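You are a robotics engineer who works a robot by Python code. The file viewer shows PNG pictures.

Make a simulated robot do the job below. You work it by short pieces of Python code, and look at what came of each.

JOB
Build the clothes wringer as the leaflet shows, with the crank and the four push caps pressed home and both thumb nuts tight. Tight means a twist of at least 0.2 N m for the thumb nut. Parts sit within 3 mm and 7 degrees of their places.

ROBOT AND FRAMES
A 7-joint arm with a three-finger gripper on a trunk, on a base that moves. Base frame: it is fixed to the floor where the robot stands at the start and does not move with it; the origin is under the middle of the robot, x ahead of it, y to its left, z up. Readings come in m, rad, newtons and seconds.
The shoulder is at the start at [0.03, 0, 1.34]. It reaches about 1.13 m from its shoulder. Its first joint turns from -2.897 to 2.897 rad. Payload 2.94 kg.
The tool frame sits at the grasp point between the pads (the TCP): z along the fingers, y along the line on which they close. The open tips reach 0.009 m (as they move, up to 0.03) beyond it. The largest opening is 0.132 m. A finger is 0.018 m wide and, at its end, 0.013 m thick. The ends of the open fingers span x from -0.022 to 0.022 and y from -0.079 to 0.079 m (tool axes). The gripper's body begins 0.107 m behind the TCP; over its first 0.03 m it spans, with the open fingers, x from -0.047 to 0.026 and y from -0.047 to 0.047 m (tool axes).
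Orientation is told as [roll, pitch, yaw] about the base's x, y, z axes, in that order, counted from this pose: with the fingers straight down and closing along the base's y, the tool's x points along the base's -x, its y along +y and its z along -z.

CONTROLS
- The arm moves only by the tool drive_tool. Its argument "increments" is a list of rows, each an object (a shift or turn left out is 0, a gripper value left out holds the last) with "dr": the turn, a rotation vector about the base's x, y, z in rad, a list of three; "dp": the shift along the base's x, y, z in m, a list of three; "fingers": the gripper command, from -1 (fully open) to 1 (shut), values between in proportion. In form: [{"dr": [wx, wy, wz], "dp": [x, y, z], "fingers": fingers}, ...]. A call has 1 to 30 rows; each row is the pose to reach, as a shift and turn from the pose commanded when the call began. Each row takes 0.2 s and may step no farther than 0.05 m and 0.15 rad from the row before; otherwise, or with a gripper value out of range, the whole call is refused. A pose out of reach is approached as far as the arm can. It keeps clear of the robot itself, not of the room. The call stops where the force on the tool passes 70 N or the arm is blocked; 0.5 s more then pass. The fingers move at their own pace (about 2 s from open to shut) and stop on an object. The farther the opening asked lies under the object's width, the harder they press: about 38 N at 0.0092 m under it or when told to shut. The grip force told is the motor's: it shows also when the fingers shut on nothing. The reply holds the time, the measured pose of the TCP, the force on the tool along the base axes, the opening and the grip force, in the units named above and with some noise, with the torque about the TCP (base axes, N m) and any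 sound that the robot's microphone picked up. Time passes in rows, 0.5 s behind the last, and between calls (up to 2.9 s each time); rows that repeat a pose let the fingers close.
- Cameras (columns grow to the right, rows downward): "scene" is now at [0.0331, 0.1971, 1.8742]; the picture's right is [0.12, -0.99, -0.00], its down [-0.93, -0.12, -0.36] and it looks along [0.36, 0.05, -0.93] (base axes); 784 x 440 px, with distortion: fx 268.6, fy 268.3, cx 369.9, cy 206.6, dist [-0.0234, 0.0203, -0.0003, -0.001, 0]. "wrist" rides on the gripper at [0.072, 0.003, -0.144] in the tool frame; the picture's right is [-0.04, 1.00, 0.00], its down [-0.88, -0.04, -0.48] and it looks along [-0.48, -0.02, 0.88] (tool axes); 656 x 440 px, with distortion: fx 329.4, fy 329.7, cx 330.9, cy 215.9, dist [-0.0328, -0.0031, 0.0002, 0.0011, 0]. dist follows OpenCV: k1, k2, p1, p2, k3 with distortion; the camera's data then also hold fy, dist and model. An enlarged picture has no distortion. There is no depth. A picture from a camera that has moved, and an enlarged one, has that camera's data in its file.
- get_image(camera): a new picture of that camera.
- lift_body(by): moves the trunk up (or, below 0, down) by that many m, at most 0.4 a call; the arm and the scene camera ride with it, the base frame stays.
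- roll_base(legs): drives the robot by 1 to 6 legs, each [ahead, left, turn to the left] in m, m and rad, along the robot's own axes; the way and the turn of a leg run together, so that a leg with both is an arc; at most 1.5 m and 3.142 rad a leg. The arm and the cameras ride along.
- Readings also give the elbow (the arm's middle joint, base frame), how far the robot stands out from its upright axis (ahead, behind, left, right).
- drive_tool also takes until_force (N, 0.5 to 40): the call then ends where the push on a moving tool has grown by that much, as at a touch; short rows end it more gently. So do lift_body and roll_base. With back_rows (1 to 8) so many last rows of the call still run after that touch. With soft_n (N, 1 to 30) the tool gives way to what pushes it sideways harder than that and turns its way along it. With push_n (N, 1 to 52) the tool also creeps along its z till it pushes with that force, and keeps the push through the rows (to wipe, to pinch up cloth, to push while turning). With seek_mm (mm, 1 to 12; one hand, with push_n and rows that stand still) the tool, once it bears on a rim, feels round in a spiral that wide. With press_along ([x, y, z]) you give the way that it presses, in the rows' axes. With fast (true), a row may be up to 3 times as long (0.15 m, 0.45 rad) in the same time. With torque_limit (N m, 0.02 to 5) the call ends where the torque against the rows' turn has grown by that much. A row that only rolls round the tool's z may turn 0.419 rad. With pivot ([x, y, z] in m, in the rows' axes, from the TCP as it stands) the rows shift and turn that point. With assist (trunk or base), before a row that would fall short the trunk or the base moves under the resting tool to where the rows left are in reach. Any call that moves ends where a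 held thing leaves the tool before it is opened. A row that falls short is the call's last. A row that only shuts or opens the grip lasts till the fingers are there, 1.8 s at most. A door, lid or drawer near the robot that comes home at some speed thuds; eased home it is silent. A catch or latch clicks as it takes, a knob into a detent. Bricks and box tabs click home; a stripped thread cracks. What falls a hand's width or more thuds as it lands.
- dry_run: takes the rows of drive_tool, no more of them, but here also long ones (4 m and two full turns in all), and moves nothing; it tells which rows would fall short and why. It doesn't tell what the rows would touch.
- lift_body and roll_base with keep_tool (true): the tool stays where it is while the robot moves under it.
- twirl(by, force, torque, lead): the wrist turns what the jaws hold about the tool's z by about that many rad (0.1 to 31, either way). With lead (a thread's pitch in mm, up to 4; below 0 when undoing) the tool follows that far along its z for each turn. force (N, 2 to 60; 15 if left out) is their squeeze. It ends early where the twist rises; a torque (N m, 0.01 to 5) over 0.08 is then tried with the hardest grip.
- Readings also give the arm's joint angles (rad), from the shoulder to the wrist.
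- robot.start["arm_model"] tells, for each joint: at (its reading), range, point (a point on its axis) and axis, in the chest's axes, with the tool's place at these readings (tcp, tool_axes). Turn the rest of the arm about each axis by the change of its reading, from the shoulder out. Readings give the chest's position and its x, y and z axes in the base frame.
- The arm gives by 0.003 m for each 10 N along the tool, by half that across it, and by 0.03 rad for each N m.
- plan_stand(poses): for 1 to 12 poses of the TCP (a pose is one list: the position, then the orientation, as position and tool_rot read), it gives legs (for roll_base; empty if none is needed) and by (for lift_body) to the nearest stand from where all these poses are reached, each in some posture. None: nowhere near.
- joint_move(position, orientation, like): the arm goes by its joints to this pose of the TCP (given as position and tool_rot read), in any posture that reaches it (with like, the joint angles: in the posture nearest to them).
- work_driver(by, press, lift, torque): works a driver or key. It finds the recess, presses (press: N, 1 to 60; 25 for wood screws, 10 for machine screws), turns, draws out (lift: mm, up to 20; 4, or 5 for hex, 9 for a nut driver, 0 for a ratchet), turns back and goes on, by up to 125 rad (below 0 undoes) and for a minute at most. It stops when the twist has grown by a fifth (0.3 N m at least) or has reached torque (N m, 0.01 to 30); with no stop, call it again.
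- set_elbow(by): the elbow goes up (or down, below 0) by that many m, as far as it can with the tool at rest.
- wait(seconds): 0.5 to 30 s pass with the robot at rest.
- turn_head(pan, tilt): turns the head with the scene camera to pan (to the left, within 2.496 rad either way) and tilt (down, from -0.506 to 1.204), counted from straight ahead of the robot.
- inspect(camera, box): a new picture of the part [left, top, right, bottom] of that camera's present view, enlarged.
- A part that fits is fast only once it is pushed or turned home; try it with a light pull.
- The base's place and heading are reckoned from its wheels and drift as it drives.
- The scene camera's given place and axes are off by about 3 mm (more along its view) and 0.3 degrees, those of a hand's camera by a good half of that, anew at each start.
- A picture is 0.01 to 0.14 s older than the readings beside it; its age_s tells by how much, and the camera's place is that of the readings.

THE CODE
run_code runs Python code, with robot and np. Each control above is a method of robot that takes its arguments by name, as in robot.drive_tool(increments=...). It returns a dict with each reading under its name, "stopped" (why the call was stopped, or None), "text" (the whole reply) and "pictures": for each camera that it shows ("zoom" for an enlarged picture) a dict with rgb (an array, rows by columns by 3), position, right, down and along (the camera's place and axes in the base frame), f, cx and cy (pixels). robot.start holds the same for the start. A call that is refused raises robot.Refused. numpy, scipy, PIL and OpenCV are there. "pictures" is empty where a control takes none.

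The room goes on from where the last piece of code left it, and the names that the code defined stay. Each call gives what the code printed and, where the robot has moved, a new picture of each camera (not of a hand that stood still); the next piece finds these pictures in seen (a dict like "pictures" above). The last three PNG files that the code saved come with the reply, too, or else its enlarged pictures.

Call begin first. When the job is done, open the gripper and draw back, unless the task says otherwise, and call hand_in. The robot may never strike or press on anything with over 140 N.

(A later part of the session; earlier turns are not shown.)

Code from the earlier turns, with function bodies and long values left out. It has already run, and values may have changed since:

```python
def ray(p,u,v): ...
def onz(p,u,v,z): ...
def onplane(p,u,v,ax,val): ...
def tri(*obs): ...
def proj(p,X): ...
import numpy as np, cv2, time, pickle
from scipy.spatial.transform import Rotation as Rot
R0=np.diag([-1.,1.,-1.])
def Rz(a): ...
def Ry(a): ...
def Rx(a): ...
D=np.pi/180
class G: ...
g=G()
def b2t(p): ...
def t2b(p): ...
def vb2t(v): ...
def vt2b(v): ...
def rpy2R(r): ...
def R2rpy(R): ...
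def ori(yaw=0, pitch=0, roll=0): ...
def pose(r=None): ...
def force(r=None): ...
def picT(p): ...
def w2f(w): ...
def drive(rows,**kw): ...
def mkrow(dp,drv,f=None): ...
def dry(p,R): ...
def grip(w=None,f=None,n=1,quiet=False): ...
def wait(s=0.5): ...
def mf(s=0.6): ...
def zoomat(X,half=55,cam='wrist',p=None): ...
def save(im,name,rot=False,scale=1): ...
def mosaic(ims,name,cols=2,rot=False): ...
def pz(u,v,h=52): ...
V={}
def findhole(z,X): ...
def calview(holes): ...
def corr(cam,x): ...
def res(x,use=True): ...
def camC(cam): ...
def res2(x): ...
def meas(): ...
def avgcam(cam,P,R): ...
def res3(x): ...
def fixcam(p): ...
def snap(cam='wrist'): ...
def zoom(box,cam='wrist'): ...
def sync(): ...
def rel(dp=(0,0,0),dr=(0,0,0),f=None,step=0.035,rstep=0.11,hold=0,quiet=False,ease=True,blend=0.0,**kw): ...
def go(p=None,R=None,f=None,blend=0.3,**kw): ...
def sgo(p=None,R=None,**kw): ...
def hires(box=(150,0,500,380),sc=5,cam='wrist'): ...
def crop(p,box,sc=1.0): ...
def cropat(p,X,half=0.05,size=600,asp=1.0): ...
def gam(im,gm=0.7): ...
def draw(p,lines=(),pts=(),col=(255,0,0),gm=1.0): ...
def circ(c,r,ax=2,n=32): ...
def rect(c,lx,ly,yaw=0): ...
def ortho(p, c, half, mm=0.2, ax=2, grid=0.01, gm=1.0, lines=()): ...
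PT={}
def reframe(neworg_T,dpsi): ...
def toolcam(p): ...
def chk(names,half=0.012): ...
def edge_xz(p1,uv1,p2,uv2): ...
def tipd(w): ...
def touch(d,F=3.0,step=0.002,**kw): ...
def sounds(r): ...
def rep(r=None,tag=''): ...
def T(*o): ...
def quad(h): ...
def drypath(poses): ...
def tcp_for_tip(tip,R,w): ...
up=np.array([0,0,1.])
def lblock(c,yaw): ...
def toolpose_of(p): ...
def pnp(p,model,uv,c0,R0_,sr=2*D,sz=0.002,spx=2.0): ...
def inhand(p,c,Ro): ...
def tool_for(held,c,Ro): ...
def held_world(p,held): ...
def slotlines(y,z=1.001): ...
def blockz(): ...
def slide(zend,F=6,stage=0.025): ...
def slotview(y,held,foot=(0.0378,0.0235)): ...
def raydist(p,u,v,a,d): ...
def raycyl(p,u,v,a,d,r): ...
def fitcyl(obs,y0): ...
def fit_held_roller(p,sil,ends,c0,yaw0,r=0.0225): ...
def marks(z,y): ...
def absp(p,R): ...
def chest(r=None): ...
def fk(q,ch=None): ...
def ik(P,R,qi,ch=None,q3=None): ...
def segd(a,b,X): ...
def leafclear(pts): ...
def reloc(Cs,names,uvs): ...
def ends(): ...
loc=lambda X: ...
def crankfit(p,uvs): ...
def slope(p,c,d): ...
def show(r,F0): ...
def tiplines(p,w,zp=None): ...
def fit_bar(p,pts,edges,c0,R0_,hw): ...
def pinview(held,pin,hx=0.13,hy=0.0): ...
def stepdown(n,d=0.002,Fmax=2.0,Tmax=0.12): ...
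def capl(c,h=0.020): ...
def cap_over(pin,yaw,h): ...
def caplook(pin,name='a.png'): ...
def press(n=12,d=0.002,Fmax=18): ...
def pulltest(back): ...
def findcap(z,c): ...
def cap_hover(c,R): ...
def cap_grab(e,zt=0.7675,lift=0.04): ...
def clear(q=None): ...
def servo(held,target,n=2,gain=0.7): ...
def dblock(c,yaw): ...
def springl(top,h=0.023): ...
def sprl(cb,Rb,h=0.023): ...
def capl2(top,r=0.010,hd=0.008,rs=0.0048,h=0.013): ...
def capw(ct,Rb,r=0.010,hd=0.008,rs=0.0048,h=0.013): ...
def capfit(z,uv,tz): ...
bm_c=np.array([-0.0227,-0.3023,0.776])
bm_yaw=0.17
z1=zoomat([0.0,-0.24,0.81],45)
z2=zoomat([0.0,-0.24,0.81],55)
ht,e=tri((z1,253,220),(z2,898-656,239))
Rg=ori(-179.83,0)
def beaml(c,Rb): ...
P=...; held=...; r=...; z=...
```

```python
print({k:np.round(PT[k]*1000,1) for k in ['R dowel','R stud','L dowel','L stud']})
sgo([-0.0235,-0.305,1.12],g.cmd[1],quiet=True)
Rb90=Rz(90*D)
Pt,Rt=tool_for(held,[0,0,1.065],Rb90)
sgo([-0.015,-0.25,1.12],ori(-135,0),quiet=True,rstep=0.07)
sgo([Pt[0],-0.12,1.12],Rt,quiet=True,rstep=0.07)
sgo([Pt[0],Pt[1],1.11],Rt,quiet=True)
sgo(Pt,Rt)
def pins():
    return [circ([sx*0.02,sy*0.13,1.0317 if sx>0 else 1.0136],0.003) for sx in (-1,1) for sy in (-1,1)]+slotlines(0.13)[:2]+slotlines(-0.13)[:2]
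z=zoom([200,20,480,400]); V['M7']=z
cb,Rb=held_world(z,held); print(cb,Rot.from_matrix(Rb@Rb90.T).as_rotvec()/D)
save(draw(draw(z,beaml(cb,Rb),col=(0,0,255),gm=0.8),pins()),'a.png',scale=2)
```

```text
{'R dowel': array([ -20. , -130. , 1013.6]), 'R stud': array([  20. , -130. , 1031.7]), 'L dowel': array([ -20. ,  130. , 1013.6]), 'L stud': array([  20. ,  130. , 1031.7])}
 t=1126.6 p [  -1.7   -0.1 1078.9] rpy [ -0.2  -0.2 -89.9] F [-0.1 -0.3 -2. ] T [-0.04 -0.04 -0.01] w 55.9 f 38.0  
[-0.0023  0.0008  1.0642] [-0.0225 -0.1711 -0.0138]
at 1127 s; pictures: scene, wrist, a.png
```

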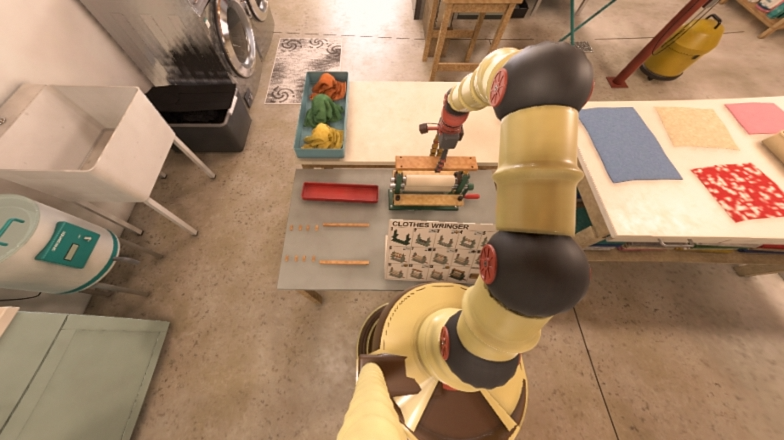

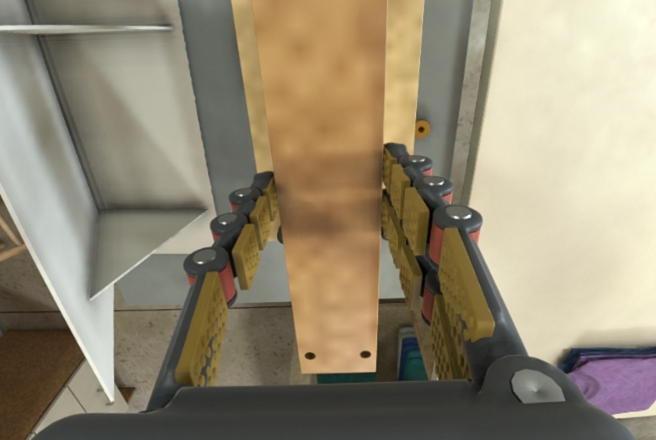

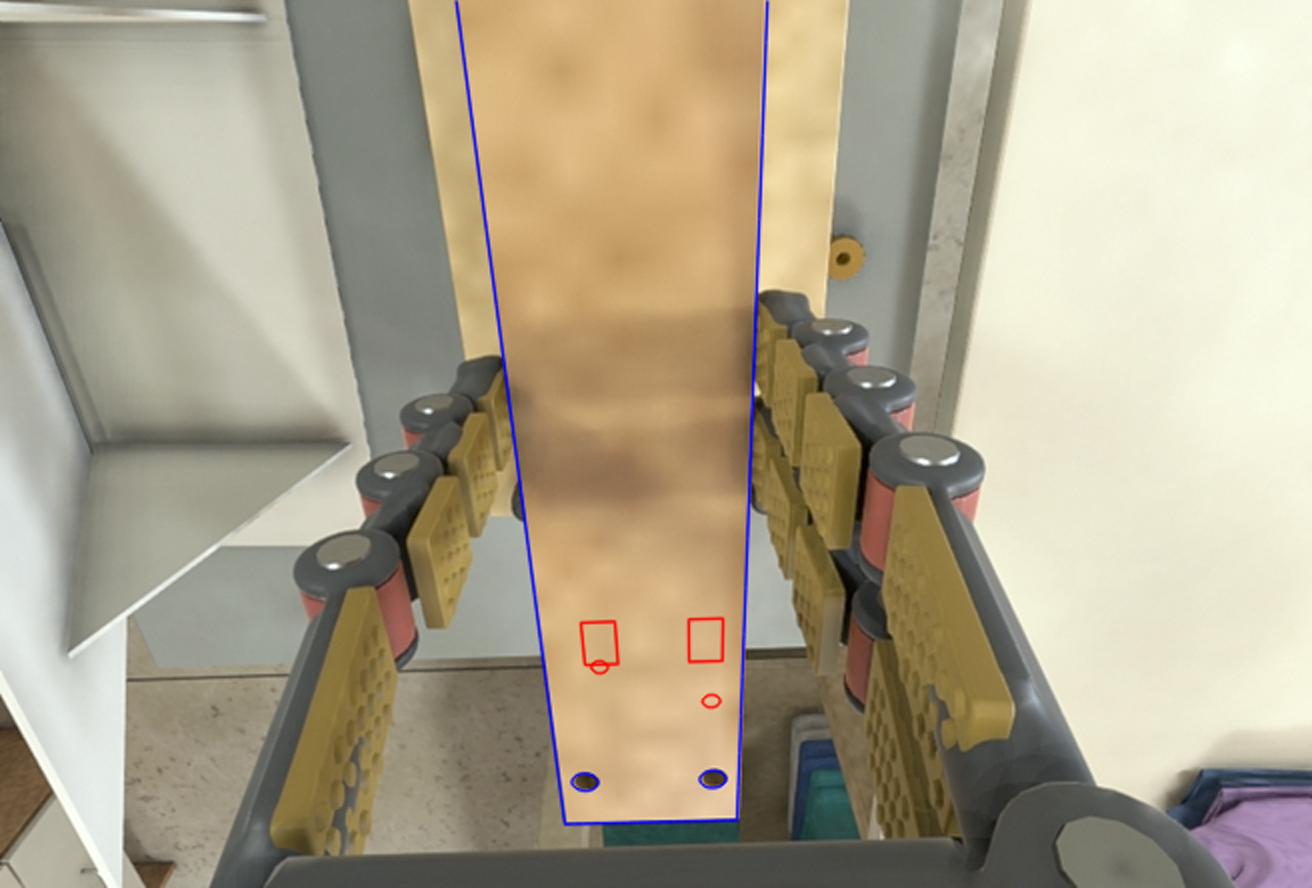

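```python
r=rel([0.0015,-0.0004,1.051-cb[2]],step=0.004,ease=False,until_force=3)
z=zoom([200,20,480,400]); V['M8']=z
cb,Rb=held_world(z,held); print(cb,Rot.from_matrix(Rb@Rb90.T).as_rotvec()/D)
zh=zoom([290,335,386,385]); 
boards=[np.linspace([s*0.085,-0.145,0.880],[s*0.085,0.145,0.880],30) for s in (-1,1)]
ze=zoom([200,0,460,150])
im1=draw(draw(zh,beaml(cb,Rb),col=(0,0,255),gm=0.8),pins())
im2=draw(draw(ze,beaml(cb,Rb),col=(0,0,255),gm=0.8),boards)
mosaic([im1,im2],'a.png')
zs=zoomat([0,0.13,1.03],22,'scene'); zs2=zoomat([0,-0.13,1.03],22,'scene')
mosaic([draw(draw(q,beaml(cb,Rb),col=(0,0,255),gm=0.8),pins()) for q in (zs,zs2)],'b.png')
```

```text
t=1127.9 p [   0.8   -2.2 1065.8] rpy [ -0.3  -0.2 -89.9] F [ 0.8 -0.7 -2.7] T [-0.01  0.02  0.02] w 55.9 f 37.3  
[-0.     -0.0005  1.0518] [ 0.0333 -0.0529 -0.076 ]
at 1128 s; pictures: scene, wrist, a.png, b.png
```

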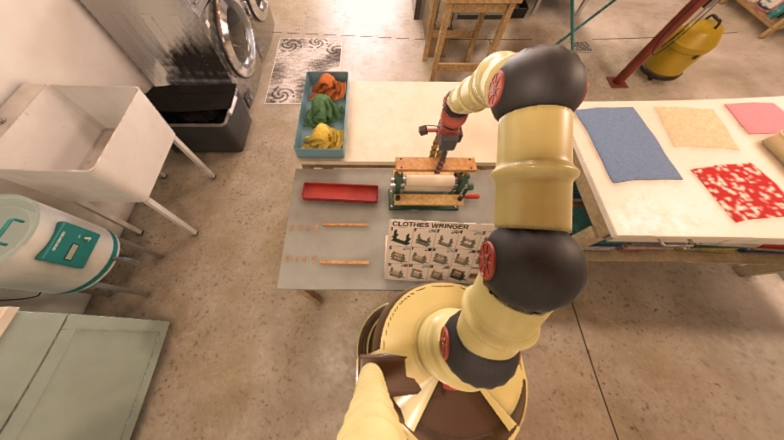

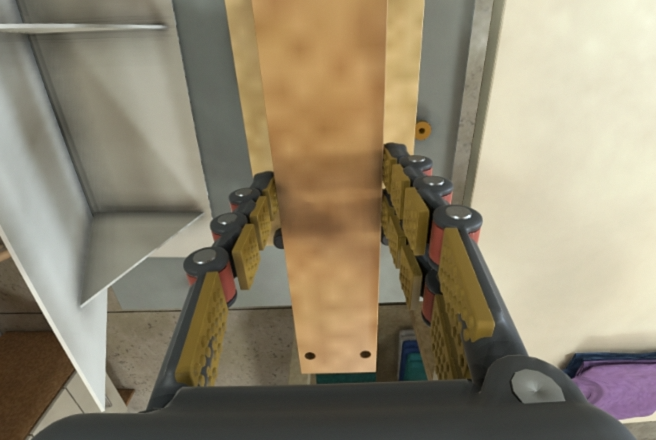

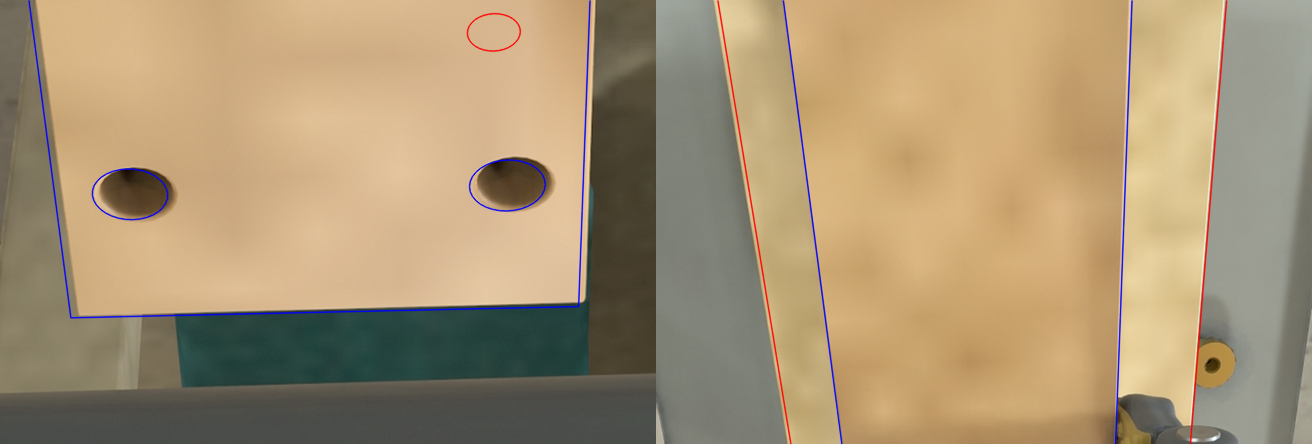

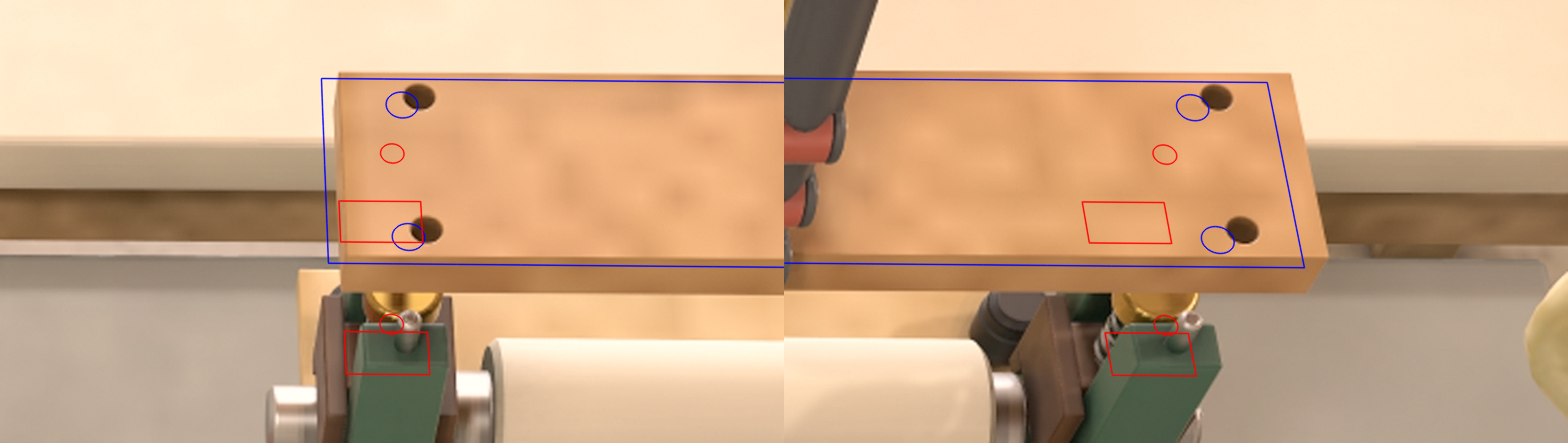

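```python
F0=mf()
r=rel([-0.0008,0.0001,-0.001],dr=[0,0,-0.18*D],hold=2,quiet=True); show(r,F0)
cb,Rb=held_world(snap(),held); print(cb,Rot.from_matrix(Rb@Rb90.T).as_rotvec()/D)
ok=stepdown(8,d=0.0015,Fmax=1.5,Tmax=0.15); print(ok)
z=snap(); cb,Rb=held_world(z,held); print(cb,Rot.from_matrix(Rb@Rb90.T).as_rotvec()/D)
zh=zoom([290,335,386,385]); save(draw(draw(zh,beaml(cb,Rb),col=(0,0,255),gm=0.8),pins()),'a.png')
zs=zoomat([0,0.13,1.03],22,'scene'); zs2=zoomat([0,-0.13,1.03],22,'scene')
mosaic([draw(draw(q,beaml(cb,Rb),col=(0,0,255),gm=0.8),pins()) for q in (zs,zs2)],'b.png')
```

```text
[   0.1   -1.4 1064.8] [0.  0.  0.6] [ 0.02 -0.    0.03] 0.0559 []
[-0.0004  0.      1.0504] [ 0.0513 -0.1396 -0.0277]
[   1.5   -2.6 1063.8] [ 0.1 -0.3 -0.1] [-0.01 -0.04  0.03] 0.0559 []
[   0.2   -1.2 1061.6] [0.3 0.  0.2] [ 0.02 -0.01 -0.02] 0.0559 []
[   0.7   -1.6 1061.6] [ 0.8 -0.4  0.3] [ 0.03 -0.01 -0.01] 0.0559 []
[   0.9   -3.  1059.5] [0.4 0.2 0.5] [-0.03 -0.02  0.02] 0.0559 []
[  -0.1   -2.  1058.7] [-0.4  0.2  0.3] [ 0.02 -0.02 -0.02] 0.0559 []
[   1.9   -2.1 1057.5] [ 0.3 -0.2  0. ] [-0.03 -0.03  0.  ] 0.0559 []
[   0.5   -3.3 1055.4] [-0.1  0.1  0.3] [-0.01 -0.02  0.  ] 0.0559 []
[   0.4   -2.4 1053.5] [0.1 0.3 0.2] [-0.04  0.04  0.02] 0.0559 []
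True
[ 0.     -0.001   1.0385] [-0.0055 -0.1689 -0.0656]
at 1135 s; pictures: scene, wrist, a.png, b.png
```

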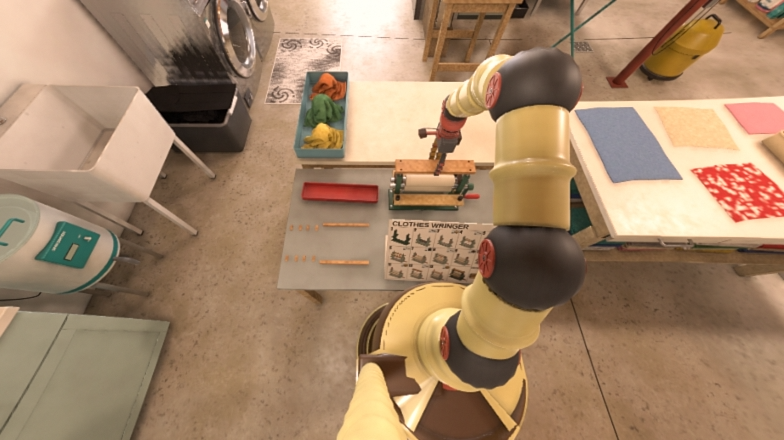

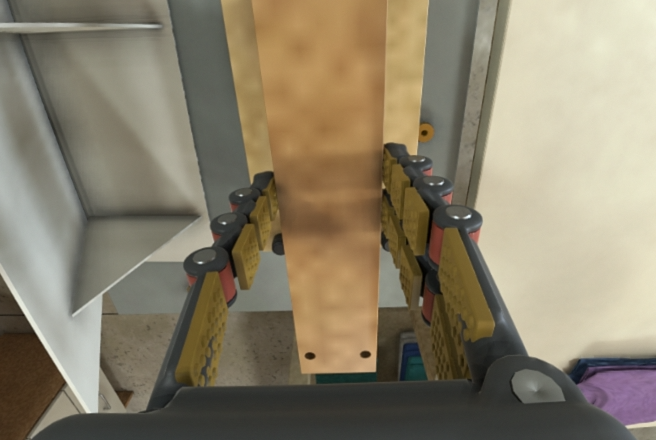

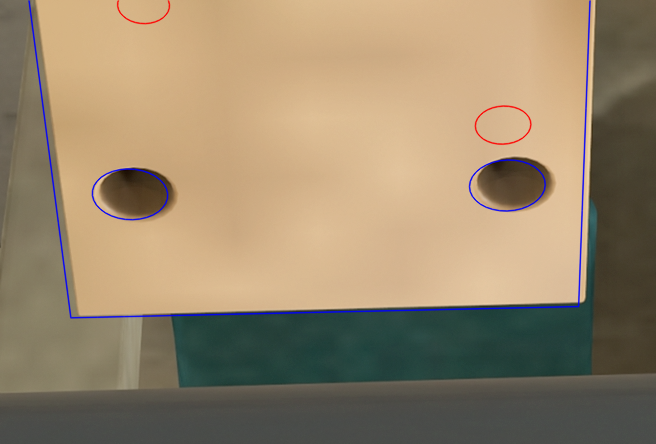

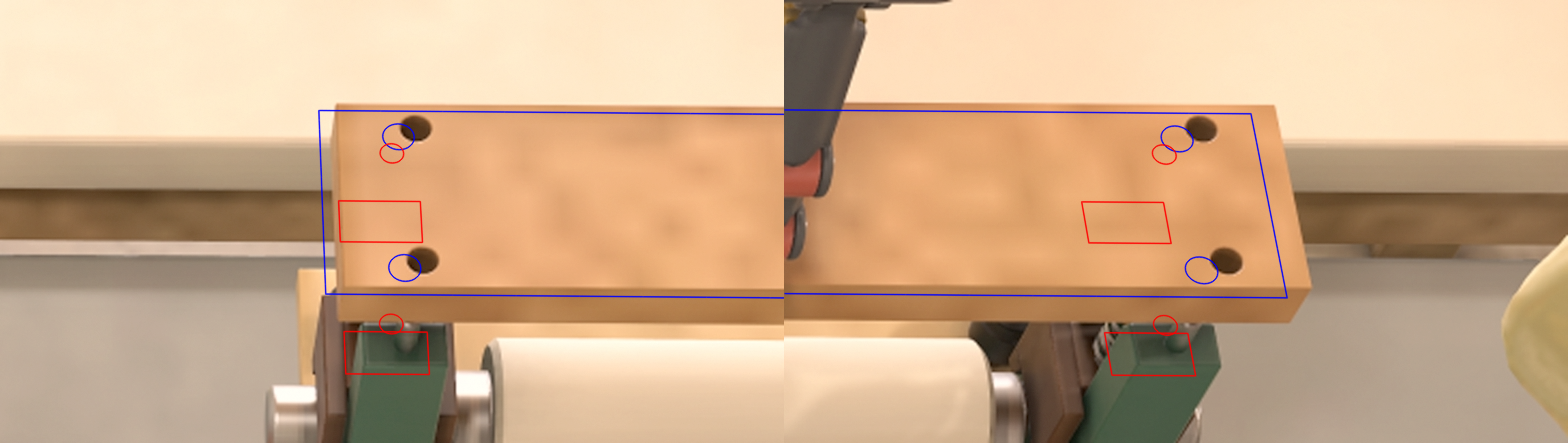

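```python
ok=stepdown(14,d=0.002,Fmax=3.0,Tmax=0.25); print(ok)
z=snap(); cb,Rb=held_world(z,held); print(cb,Rot.from_matrix(Rb@Rb90.T).as_rotvec()/D)
zh=zoom([290,315,386,385]); save(draw(draw(zh,beaml(cb,Rb),col=(0,0,255),gm=0.8),pins()),'a.png')
zs=zoomat([0,0.13,1.02],22,'scene'); zs2=zoomat([0,-0.13,1.02],22,'scene')
mosaic([gam(q['rgb'],0.8) for q in (zs,zs2)],'b.png')
```

```text
[   0.7   -2.3 1052. ] [ 0.6 -0.1  0.3] [0.01 0.02 0.  ] 0.0559 []
[   2.1   -2.8 1050.8] [ 0.   0.3 -0. ] [-0.01  0.02  0.  ] 0.0559 []
[  -0.4   -1.2 1047.4] [ 0.1 -0.   0.2] [-0.01  0.    0.  ] 0.0559 []
[   1.1   -2.1 1045.5] [ 0.2 -0.3  0.2] [0.   0.02 0.02] 0.0559 []
[  -0.7   -2.5 1042.9] [0.3 0.1 0.4] [-0.   -0.01  0.01] 0.0559 []
[  -0.5   -2.4 1041.1] [ 0.1 -0.3 -0.3] [ 0.01 -0.01 -0.02] 0.0559 []
[  -0.9   -2.4 1039.6] [-0.   0.7  0.6] [ 0.01 -0.    0.  ] 0.0559 []
[  -1.7   -3.3 1038.4] [0.5 1.3 0.3] [-0.03 -0.02 -0.09] 0.0559 []
[   0.1   -2.5 1036.5] [-0.   1.2  0.6] [0.07 0.02 0.  ] 0.0559 []
[  -0.7   -3.8 1033.9] [-0.5  1.8  0.7] [ 0.02 -0.   -0.02] 0.0559 []
[   0.5   -2.6 1032.5] [0.2 0.2 1.2] [ 0.22  0.05 -0.01] 0.0559 []
[   0.6   -2.9 1032.5] [-0.7  0.2  5. ] [-0.02 -0.07 -0.06] 0.0559 []
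False
[-0.0003 -0.0008  1.0179] [ 0.0829 -0.0683 -0.0222]
at 1144 s; pictures: scene, wrist, a.png, b.png
```

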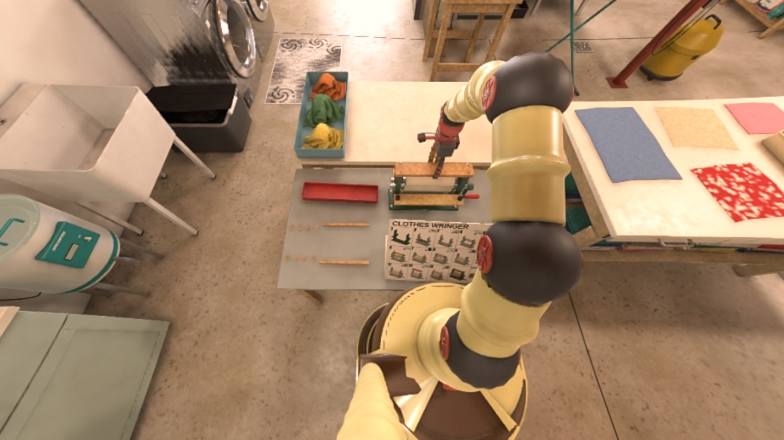

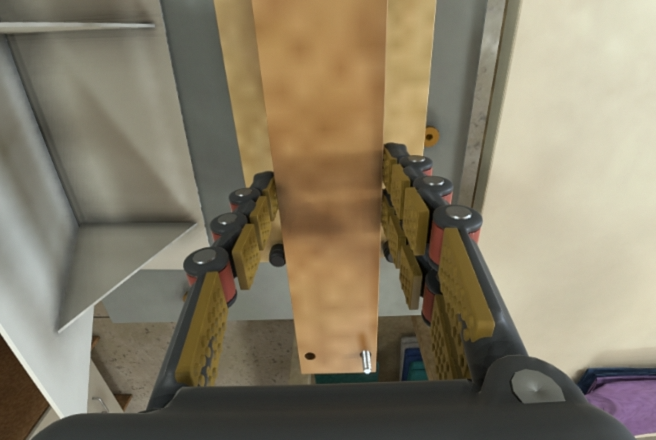

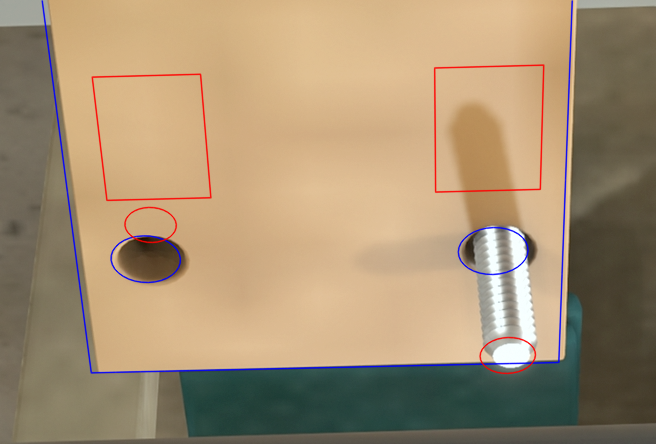

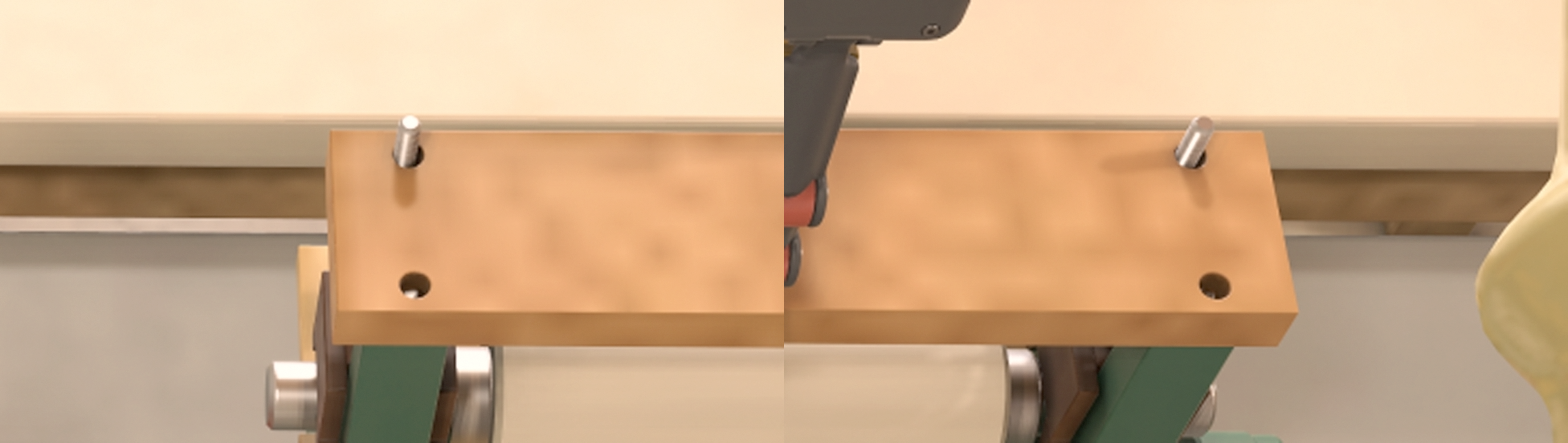

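```python
r=rel([0,0,0.0008],hold=2,quiet=True); show(r,F0)
grip(0.072,n=2)
r=rel([0,0,0.07],step=0.01,ease=False,until_force=5)
sgo([0.02,-0.03,1.085],ori(-90,0),quiet=True)
zs=zoomat([0.02,-0.13,1.024],25); V['N0']=zs
ticks=[circ([0.02,-0.13,zz],0.003) for zz in (1.0175,1.0317)]
sgo([0.125,-0.03,1.10],ori(-90,0),f=w2f(0.04),quiet=True)
nf=PT['nut far']
z1=zoomat(nf,30); V['N1']=z1
sgo([0.14,0.06,0.93],ori(-90,0),quiet=True); print(clear())
z2=zoomat(nf,35); V['N2']=z2
mosaic([zs['rgb'],draw(zs,ticks),z1['rgb'],z2['rgb']],'a.png')
```

```text
[   0.9   -2.9 1032.4] [-0.5  0.3  5.9] [-0.27 -0.08 -0.1 ] 0.0559 []
 t=1145.5 p [   0.8   -3.2 1031.2] rpy [ -0.3  -0.2 -89.9] F [-0.2  0.  -0.2] T [ 0.01  0.02 -0.02] w 72.1 f 0.0  mean force: [-0.44, -0.37, 1.68]
 t=1148.7 p [   0.8   -2.  1101.1] rpy [ -0.3  -0.2 -89.9] F [-0.1  0.4  0.7] T [-0.01  0.02  0.02] w 72.1 f 0.1  
[np.float64(0.379), np.float64(0.167)]
at 1155 s; pictures: scene, wrist, a.png
```

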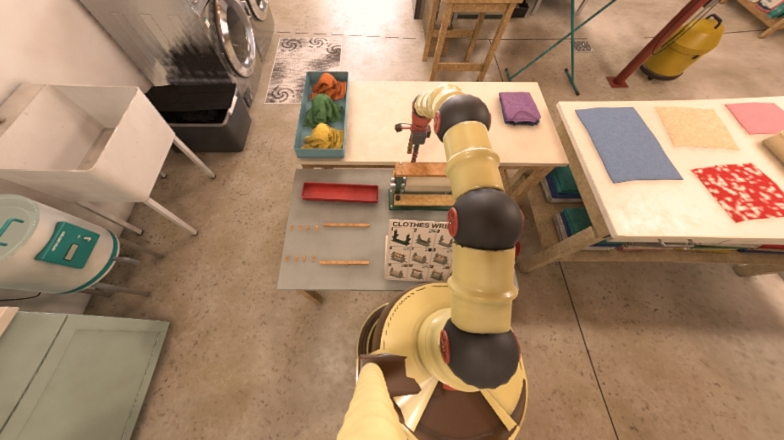

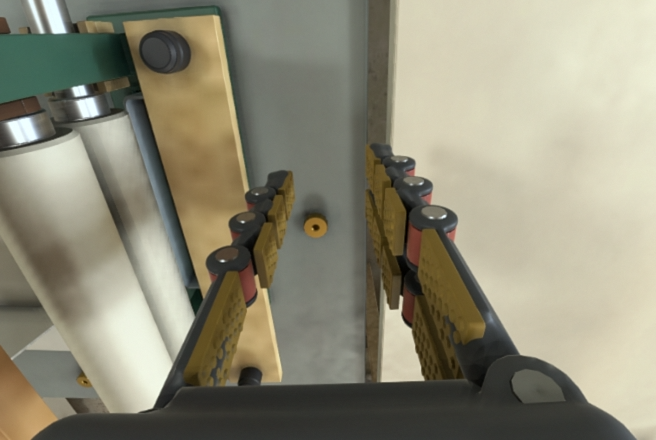

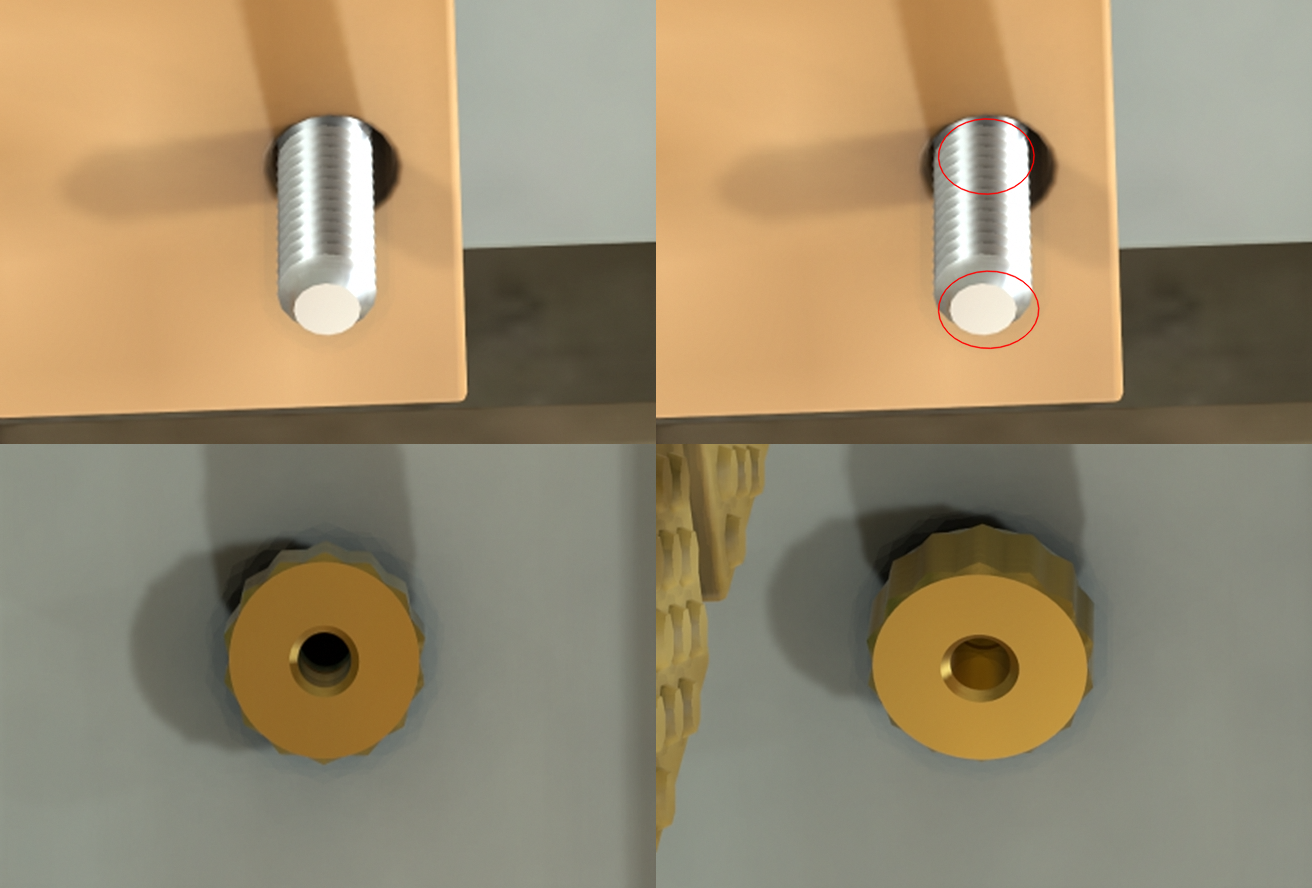

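```python
nf,e=tri((z1,324,216),(z2,324,224)); print(nf,e)
print(np.linalg.norm(onz(z2,872-656,224,nf[2])-onz(z2,1088-656,224,nf[2])), np.linalg.norm(onz(z2,940-656,224,nf[2])-onz(z2,1020-656,224,nf[2])))
print(np.linalg.norm(onz(z1,324,543-444,nf[2]-0.001)-onz(z1,324,765-444,nf[2]-0.001)))
def nutw(ct,Rb=np.eye(3),r=0.0135,hd=0.011):
    a=np.linspace(0,2*np.pi,33); o=[]
    for rr,hh in [(0.0125,0),(0.0045,0),(r,-0.001),(r,-hd)]:
        o.append(ct+(np.stack([rr*np.cos(a),rr*np.sin(a),hh+0*a],1))@Rb.T)
    return o
mosaic([draw(q,nutw(nf),gm=0.8) for q in (z1,z2)],'a.png')
print(g.last['joint angles'])
print(drypath([([0.15,-0.04,1.10],ori(-90,0)),([0.15,-0.04,1.10],ori(-130,0)),([0.15,-0.043,1.10],ori(-170,0)),([0.12,-0.043,0.95],ori(-170,0)),([0.12,-0.043,0.795],ori(-170,0))]))
```

```text
[ 0.1193 -0.0425  0.7783] [0.0003 0.0003]
0.02412846744962296 0.008936469411238745
0.026995146791525225
[-0.007, 0.981, 0.426, 0.923, 0.0, 0.805, 1.587]
every row is in reach
at 1155 s; pictures: scene, wrist, a.png
```

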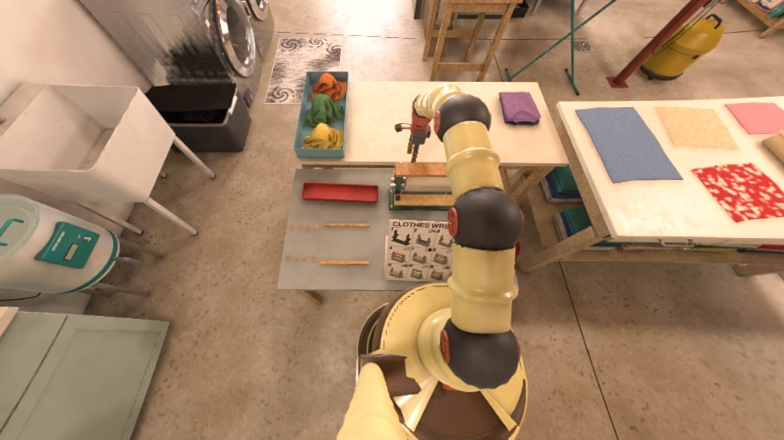

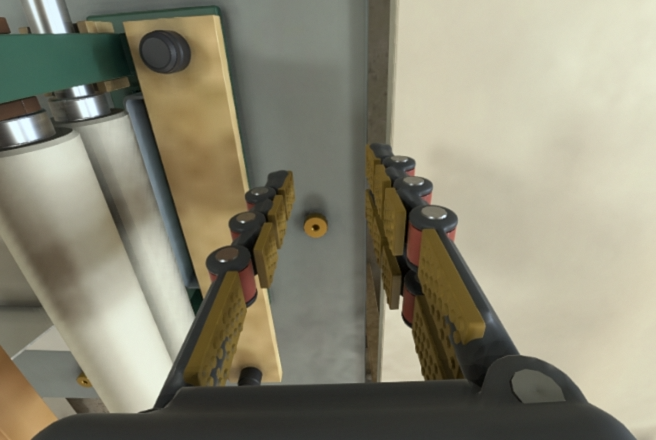

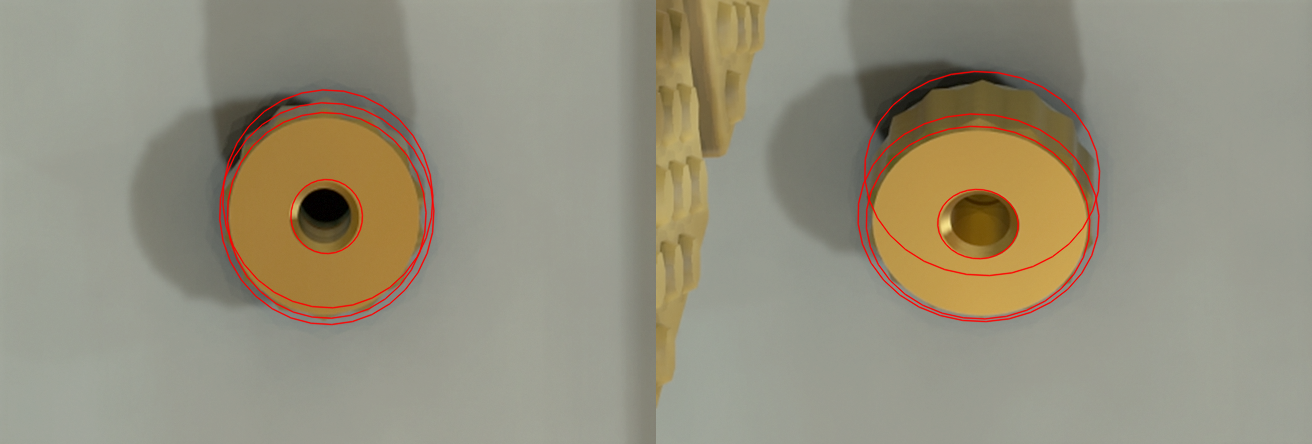

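```python
sgo([0.15,0.0,1.08],ori(-90,0),quiet=True)
sgo([0.15,-0.043,1.10],ori(-130,0),quiet=True)
Rg=ori(-172,0)
sgo([0.15,-0.043,1.08],Rg,quiet=True); print(g.last['joint angles'])
sgo([0.135,-0.043,0.93],Rg,quiet=True); print(clear(),g.last['joint angles'])
r=go([0.1195,-0.043,0.91],Rg,step=0.008,ease=False,until_force=4,quiet=True)
r=go([0.1195,-0.043,0.825],Rg,step=0.005,ease=False,until_force=3); print(clear())
z=zoomat(nf,55); V['N3']=z; P,R=toolpose_of(z); print(P)
save(draw(draw(z,nutw(nf,r=0.013,hd=0.010),col=(0,0,255),gm=0.8),tiplines(z,0.040,0.776)),'a.png',scale=1.2)
```

```text
[0.129, 0.812, 0.356, 0.972, -0.002, 0.993, 2.885]
[np.float64(0.377), np.float64(0.173)] [0.131, 0.983, 0.421, 0.925, -0.002, 0.806, 2.882]
 t=1168.9 p [119.  -44.1 825.7] rpy [   0.1   -0.1 -172. ] F [0.5 0.6 0.9] T [-0.01  0.03  0.03] w 40.0 f 0.0  
[np.float64(0.311), np.float64(0.13)]
[ 0.1189 -0.0439  0.8258]
at 1169 s; pictures: scene, wrist, a.png
```

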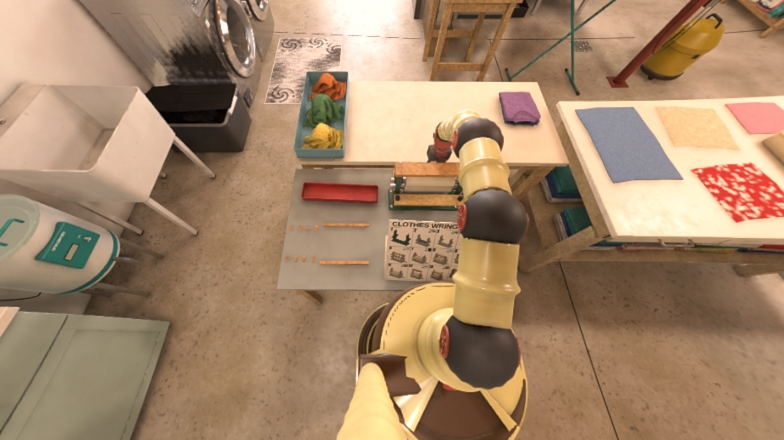

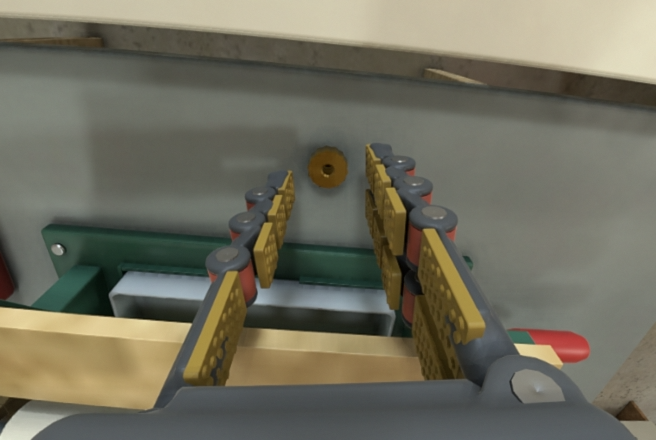

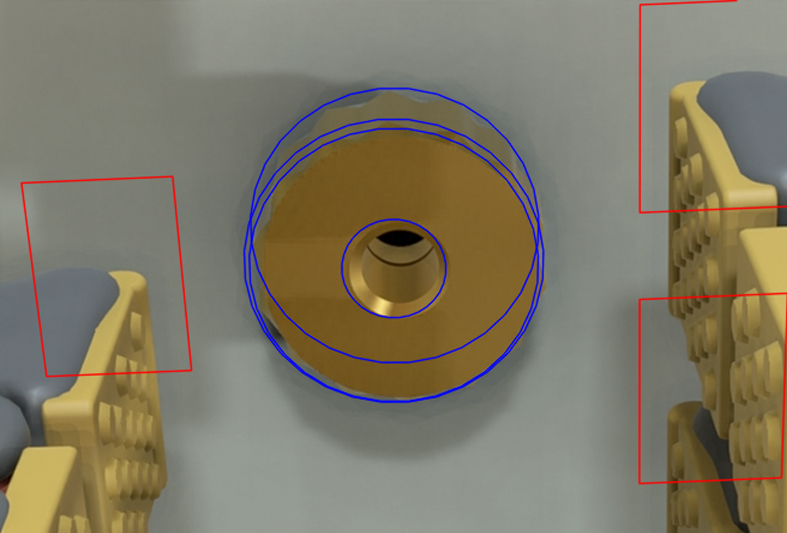

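```python
X,e=tri((V['N1'],324,216),(V['N2'],324,224),(z,399/1.2,267/1.2)); print(X,e)
print(tri((V['N2'],324,224),(z,399/1.2,267/1.2)))
p=V['I2']; 
c=onz(z,399/1.2,267/1.2,0.776); print(c)
zz=zoomat(c,25)
save(draw(zz,[circ(c,0.0043),circ(c-0.001*up,0.0033),circ(c-0.010*up,0.0033),circ(c-0.015*up,0.0033)],gm=0.6),'a.png',scale=1.5)
```

```text
[ 0.1193 -0.0428  0.7777] [0.0003 0.0003 0.0002]
(array([ 0.1194, -0.0429,  0.7778]), array([0.0001, 0.0001]))
[ 0.1186 -0.0431  0.776 ]
at 1169 s; pictures: a.png
```

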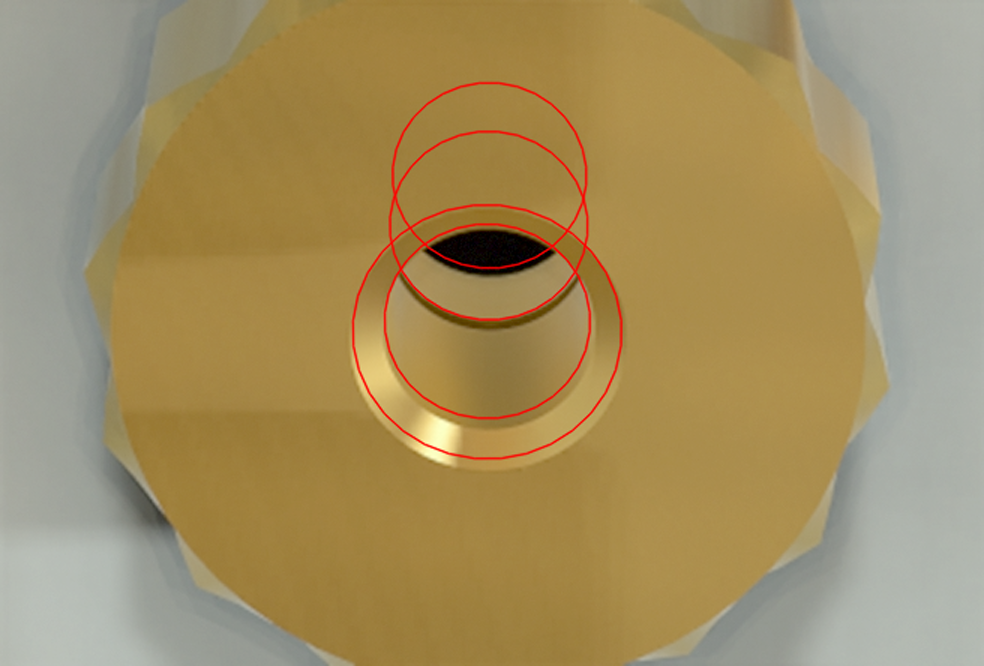

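```python
c=np.array([0.1190,-0.0430,0.7768])
r=rel([c[0]-P[0],c[1]-P[1],0.7950-P[2]],step=0.004,ease=False,until_force=3); print(clear())
z=zoomat(c,40); P,R=toolpose_of(z); print(P)
save(draw(z,[circ(c,0.0043),circ(c,0.012),circ([P[0],P[1],c[2]],0.0005)],gm=0.7),'a.png',scale=1.5)
```

```text
t=1171.0 p [118.7 -41.9 794.3] rpy [   0.1   -0.  -172. ] F [ 0.1  0.1 -0.4] T [ 0.04  0.06 -0.04] w 40.0 f 0.1  
[np.float64(0.293), np.float64(0.131)]
[ 0.1185 -0.0419  0.7939]
at 1171 s; pictures: scene, wrist, a.png
```

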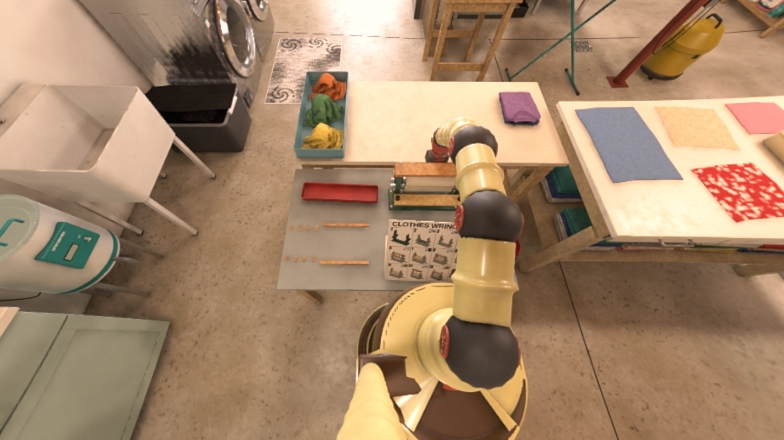

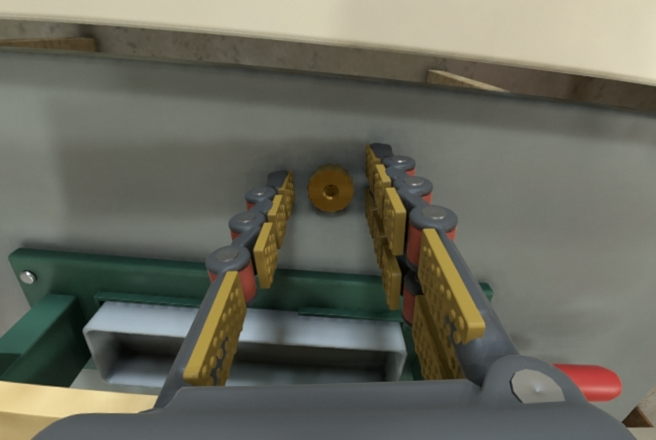

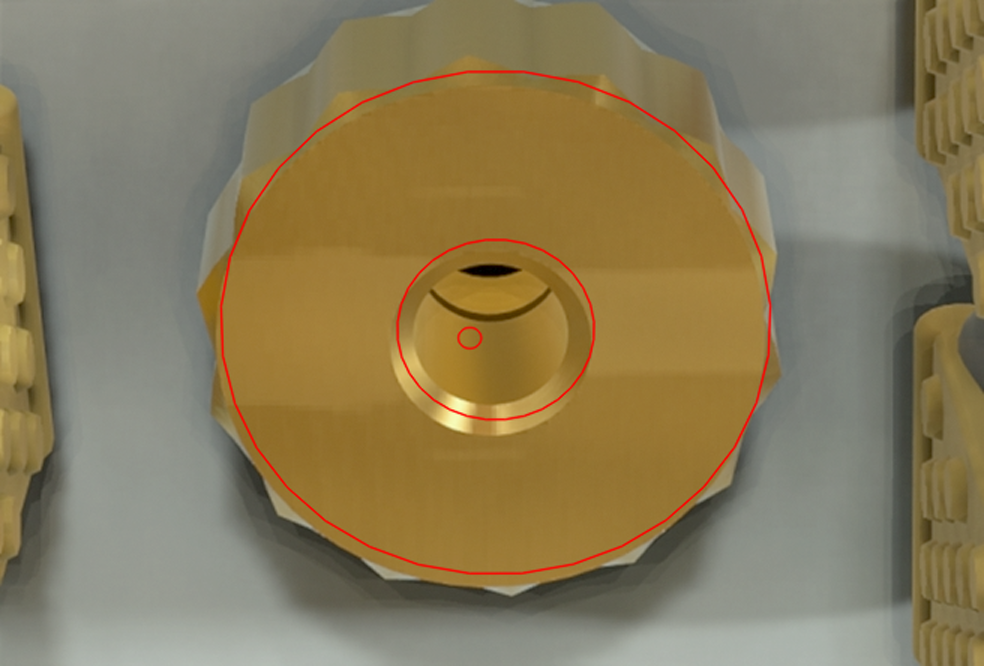

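```python
rel([0,-0.0005,0.0004],hold=1,quiet=True)
grip(0.018,n=2)
z0=zoomat(c,40); P,R=toolpose_of(z0); print(P); tz=P[2]-0.7765; print(tz)
rel([0,0,0.03],step=0.008,ease=False,until_force=4)
z=zoomat(c+[0,0,0.03],40); V['N4']=z
held=(np.array([0,0,tz]),R0.copy())
cb,Rb=held_world(z,held)
save(draw(z,[circ(cb,0.0043),circ(cb,0.012),circ(cb,0.0003),circ(cb-0.015*up,0.0033)],gm=0.7),'a.png',scale=1.5)
```

```text
t=1173.3 p [121.  -41.7 794.4] rpy [   0.2    0.3 -172. ] F [-0.7 -0.4  0.4] T [0.   0.   0.01] w 24.3 f 22.0  mean force: [0.09, 0.05, -0.11]
[ 0.1202 -0.042   0.7945]
0.01804107123071541
 t=1175.0 p [119.9 -42.3 824.3] rpy [   0.2    0.3 -172. ] F [ 0.1  0.6 -0.7] T [0.01 0.01 0.  ] w 24.3 f 22.2
at 1175 s; pictures: scene, wrist, a.png
```

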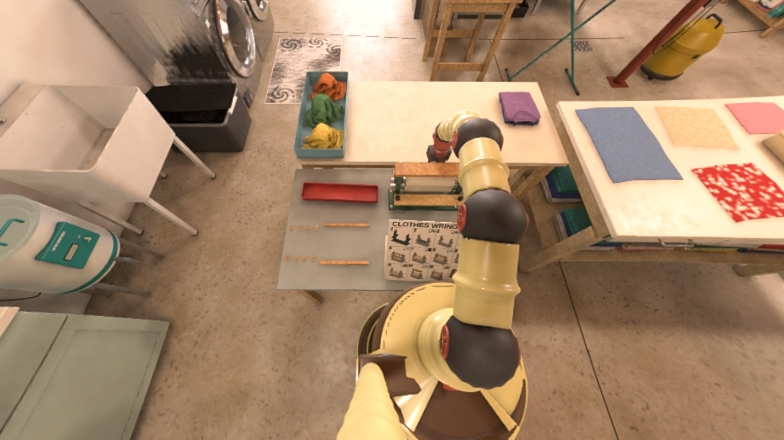

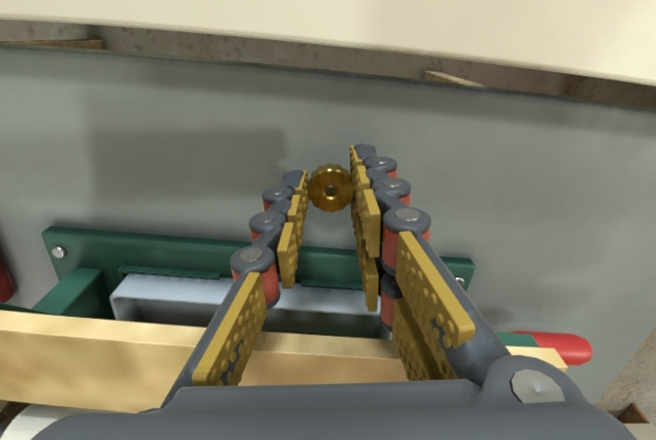

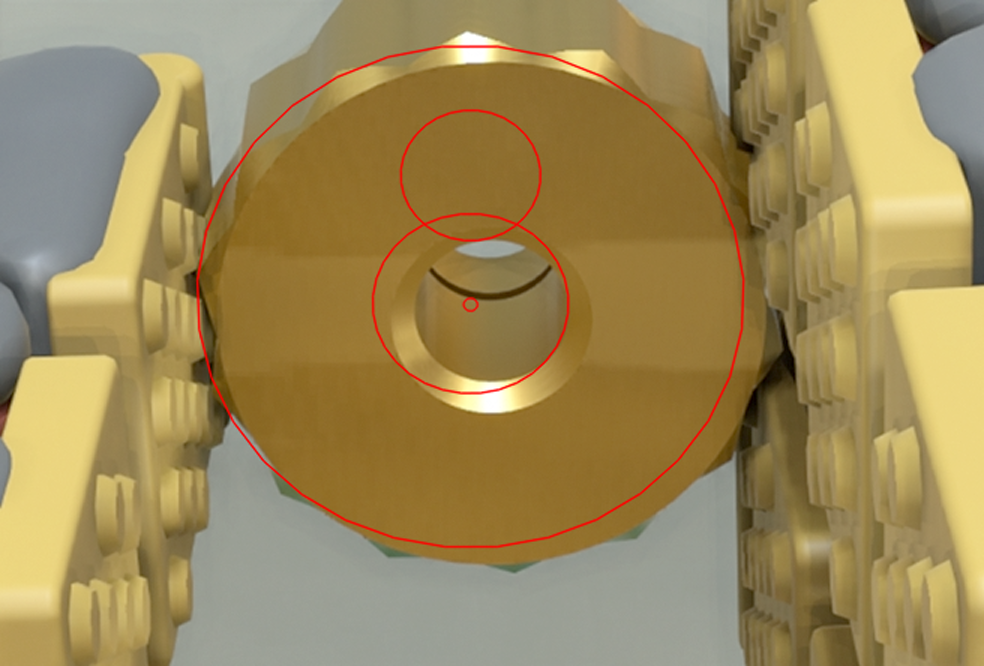

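```python
held=(capfit(z,(491/1.5,320/1.5),tz),R0.copy()); print(held[0])
r=rel([0.015,0,0.11],step=0.015,ease=False,until_force=5,quiet=True)
sgo([0.14,-0.04,1.12],ori(-172,0),quiet=True)
sgo([0.10,0.03,1.125],ori(-90,0),quiet=True)
Rn=ori(0,0)
studL=np.array([0.020,0.130,1.0317])
sgo(studL+[0,0,0.016+0.05]-Rn@held[0],Rn,quiet=True)
sgo(studL+[0,0,0.016+0.035]-Rn@held[0],Rn)
z=zoomat(studL+[0,0,0.02],60); V['N5']=z
cb,Rb=held_world(z,held); print(cb,g.last['joint angles'])
def studl(y): return [circ([0.02,y,1.0317],0.002),circ([0.02,y,1.0175],0.004),circ([-0.02,y,1.0175],0.004)]
save(draw(draw(z,studl(0.13),gm=0.8),[circ(cb,0.0043),circ(cb,0.012)],col=(0,0,255)),'a.png',scale=1.5)
```

```text
[-0.0008  0.0009  0.018 ]
 t=1190.8 p [  20.3  127.6 1100.2] rpy [ 0.1  0.2 -0.2] F [-0.  -0.9 -1.1] T [0.02 0.01 0.  ] w 24.3 f 21.6  
[0.0209 0.1287 1.0827] [-0.117, 0.443, 0.525, 1.379, 0.003, 0.792, 0.126]
at 1191 s; pictures: scene, wrist, a.png
```

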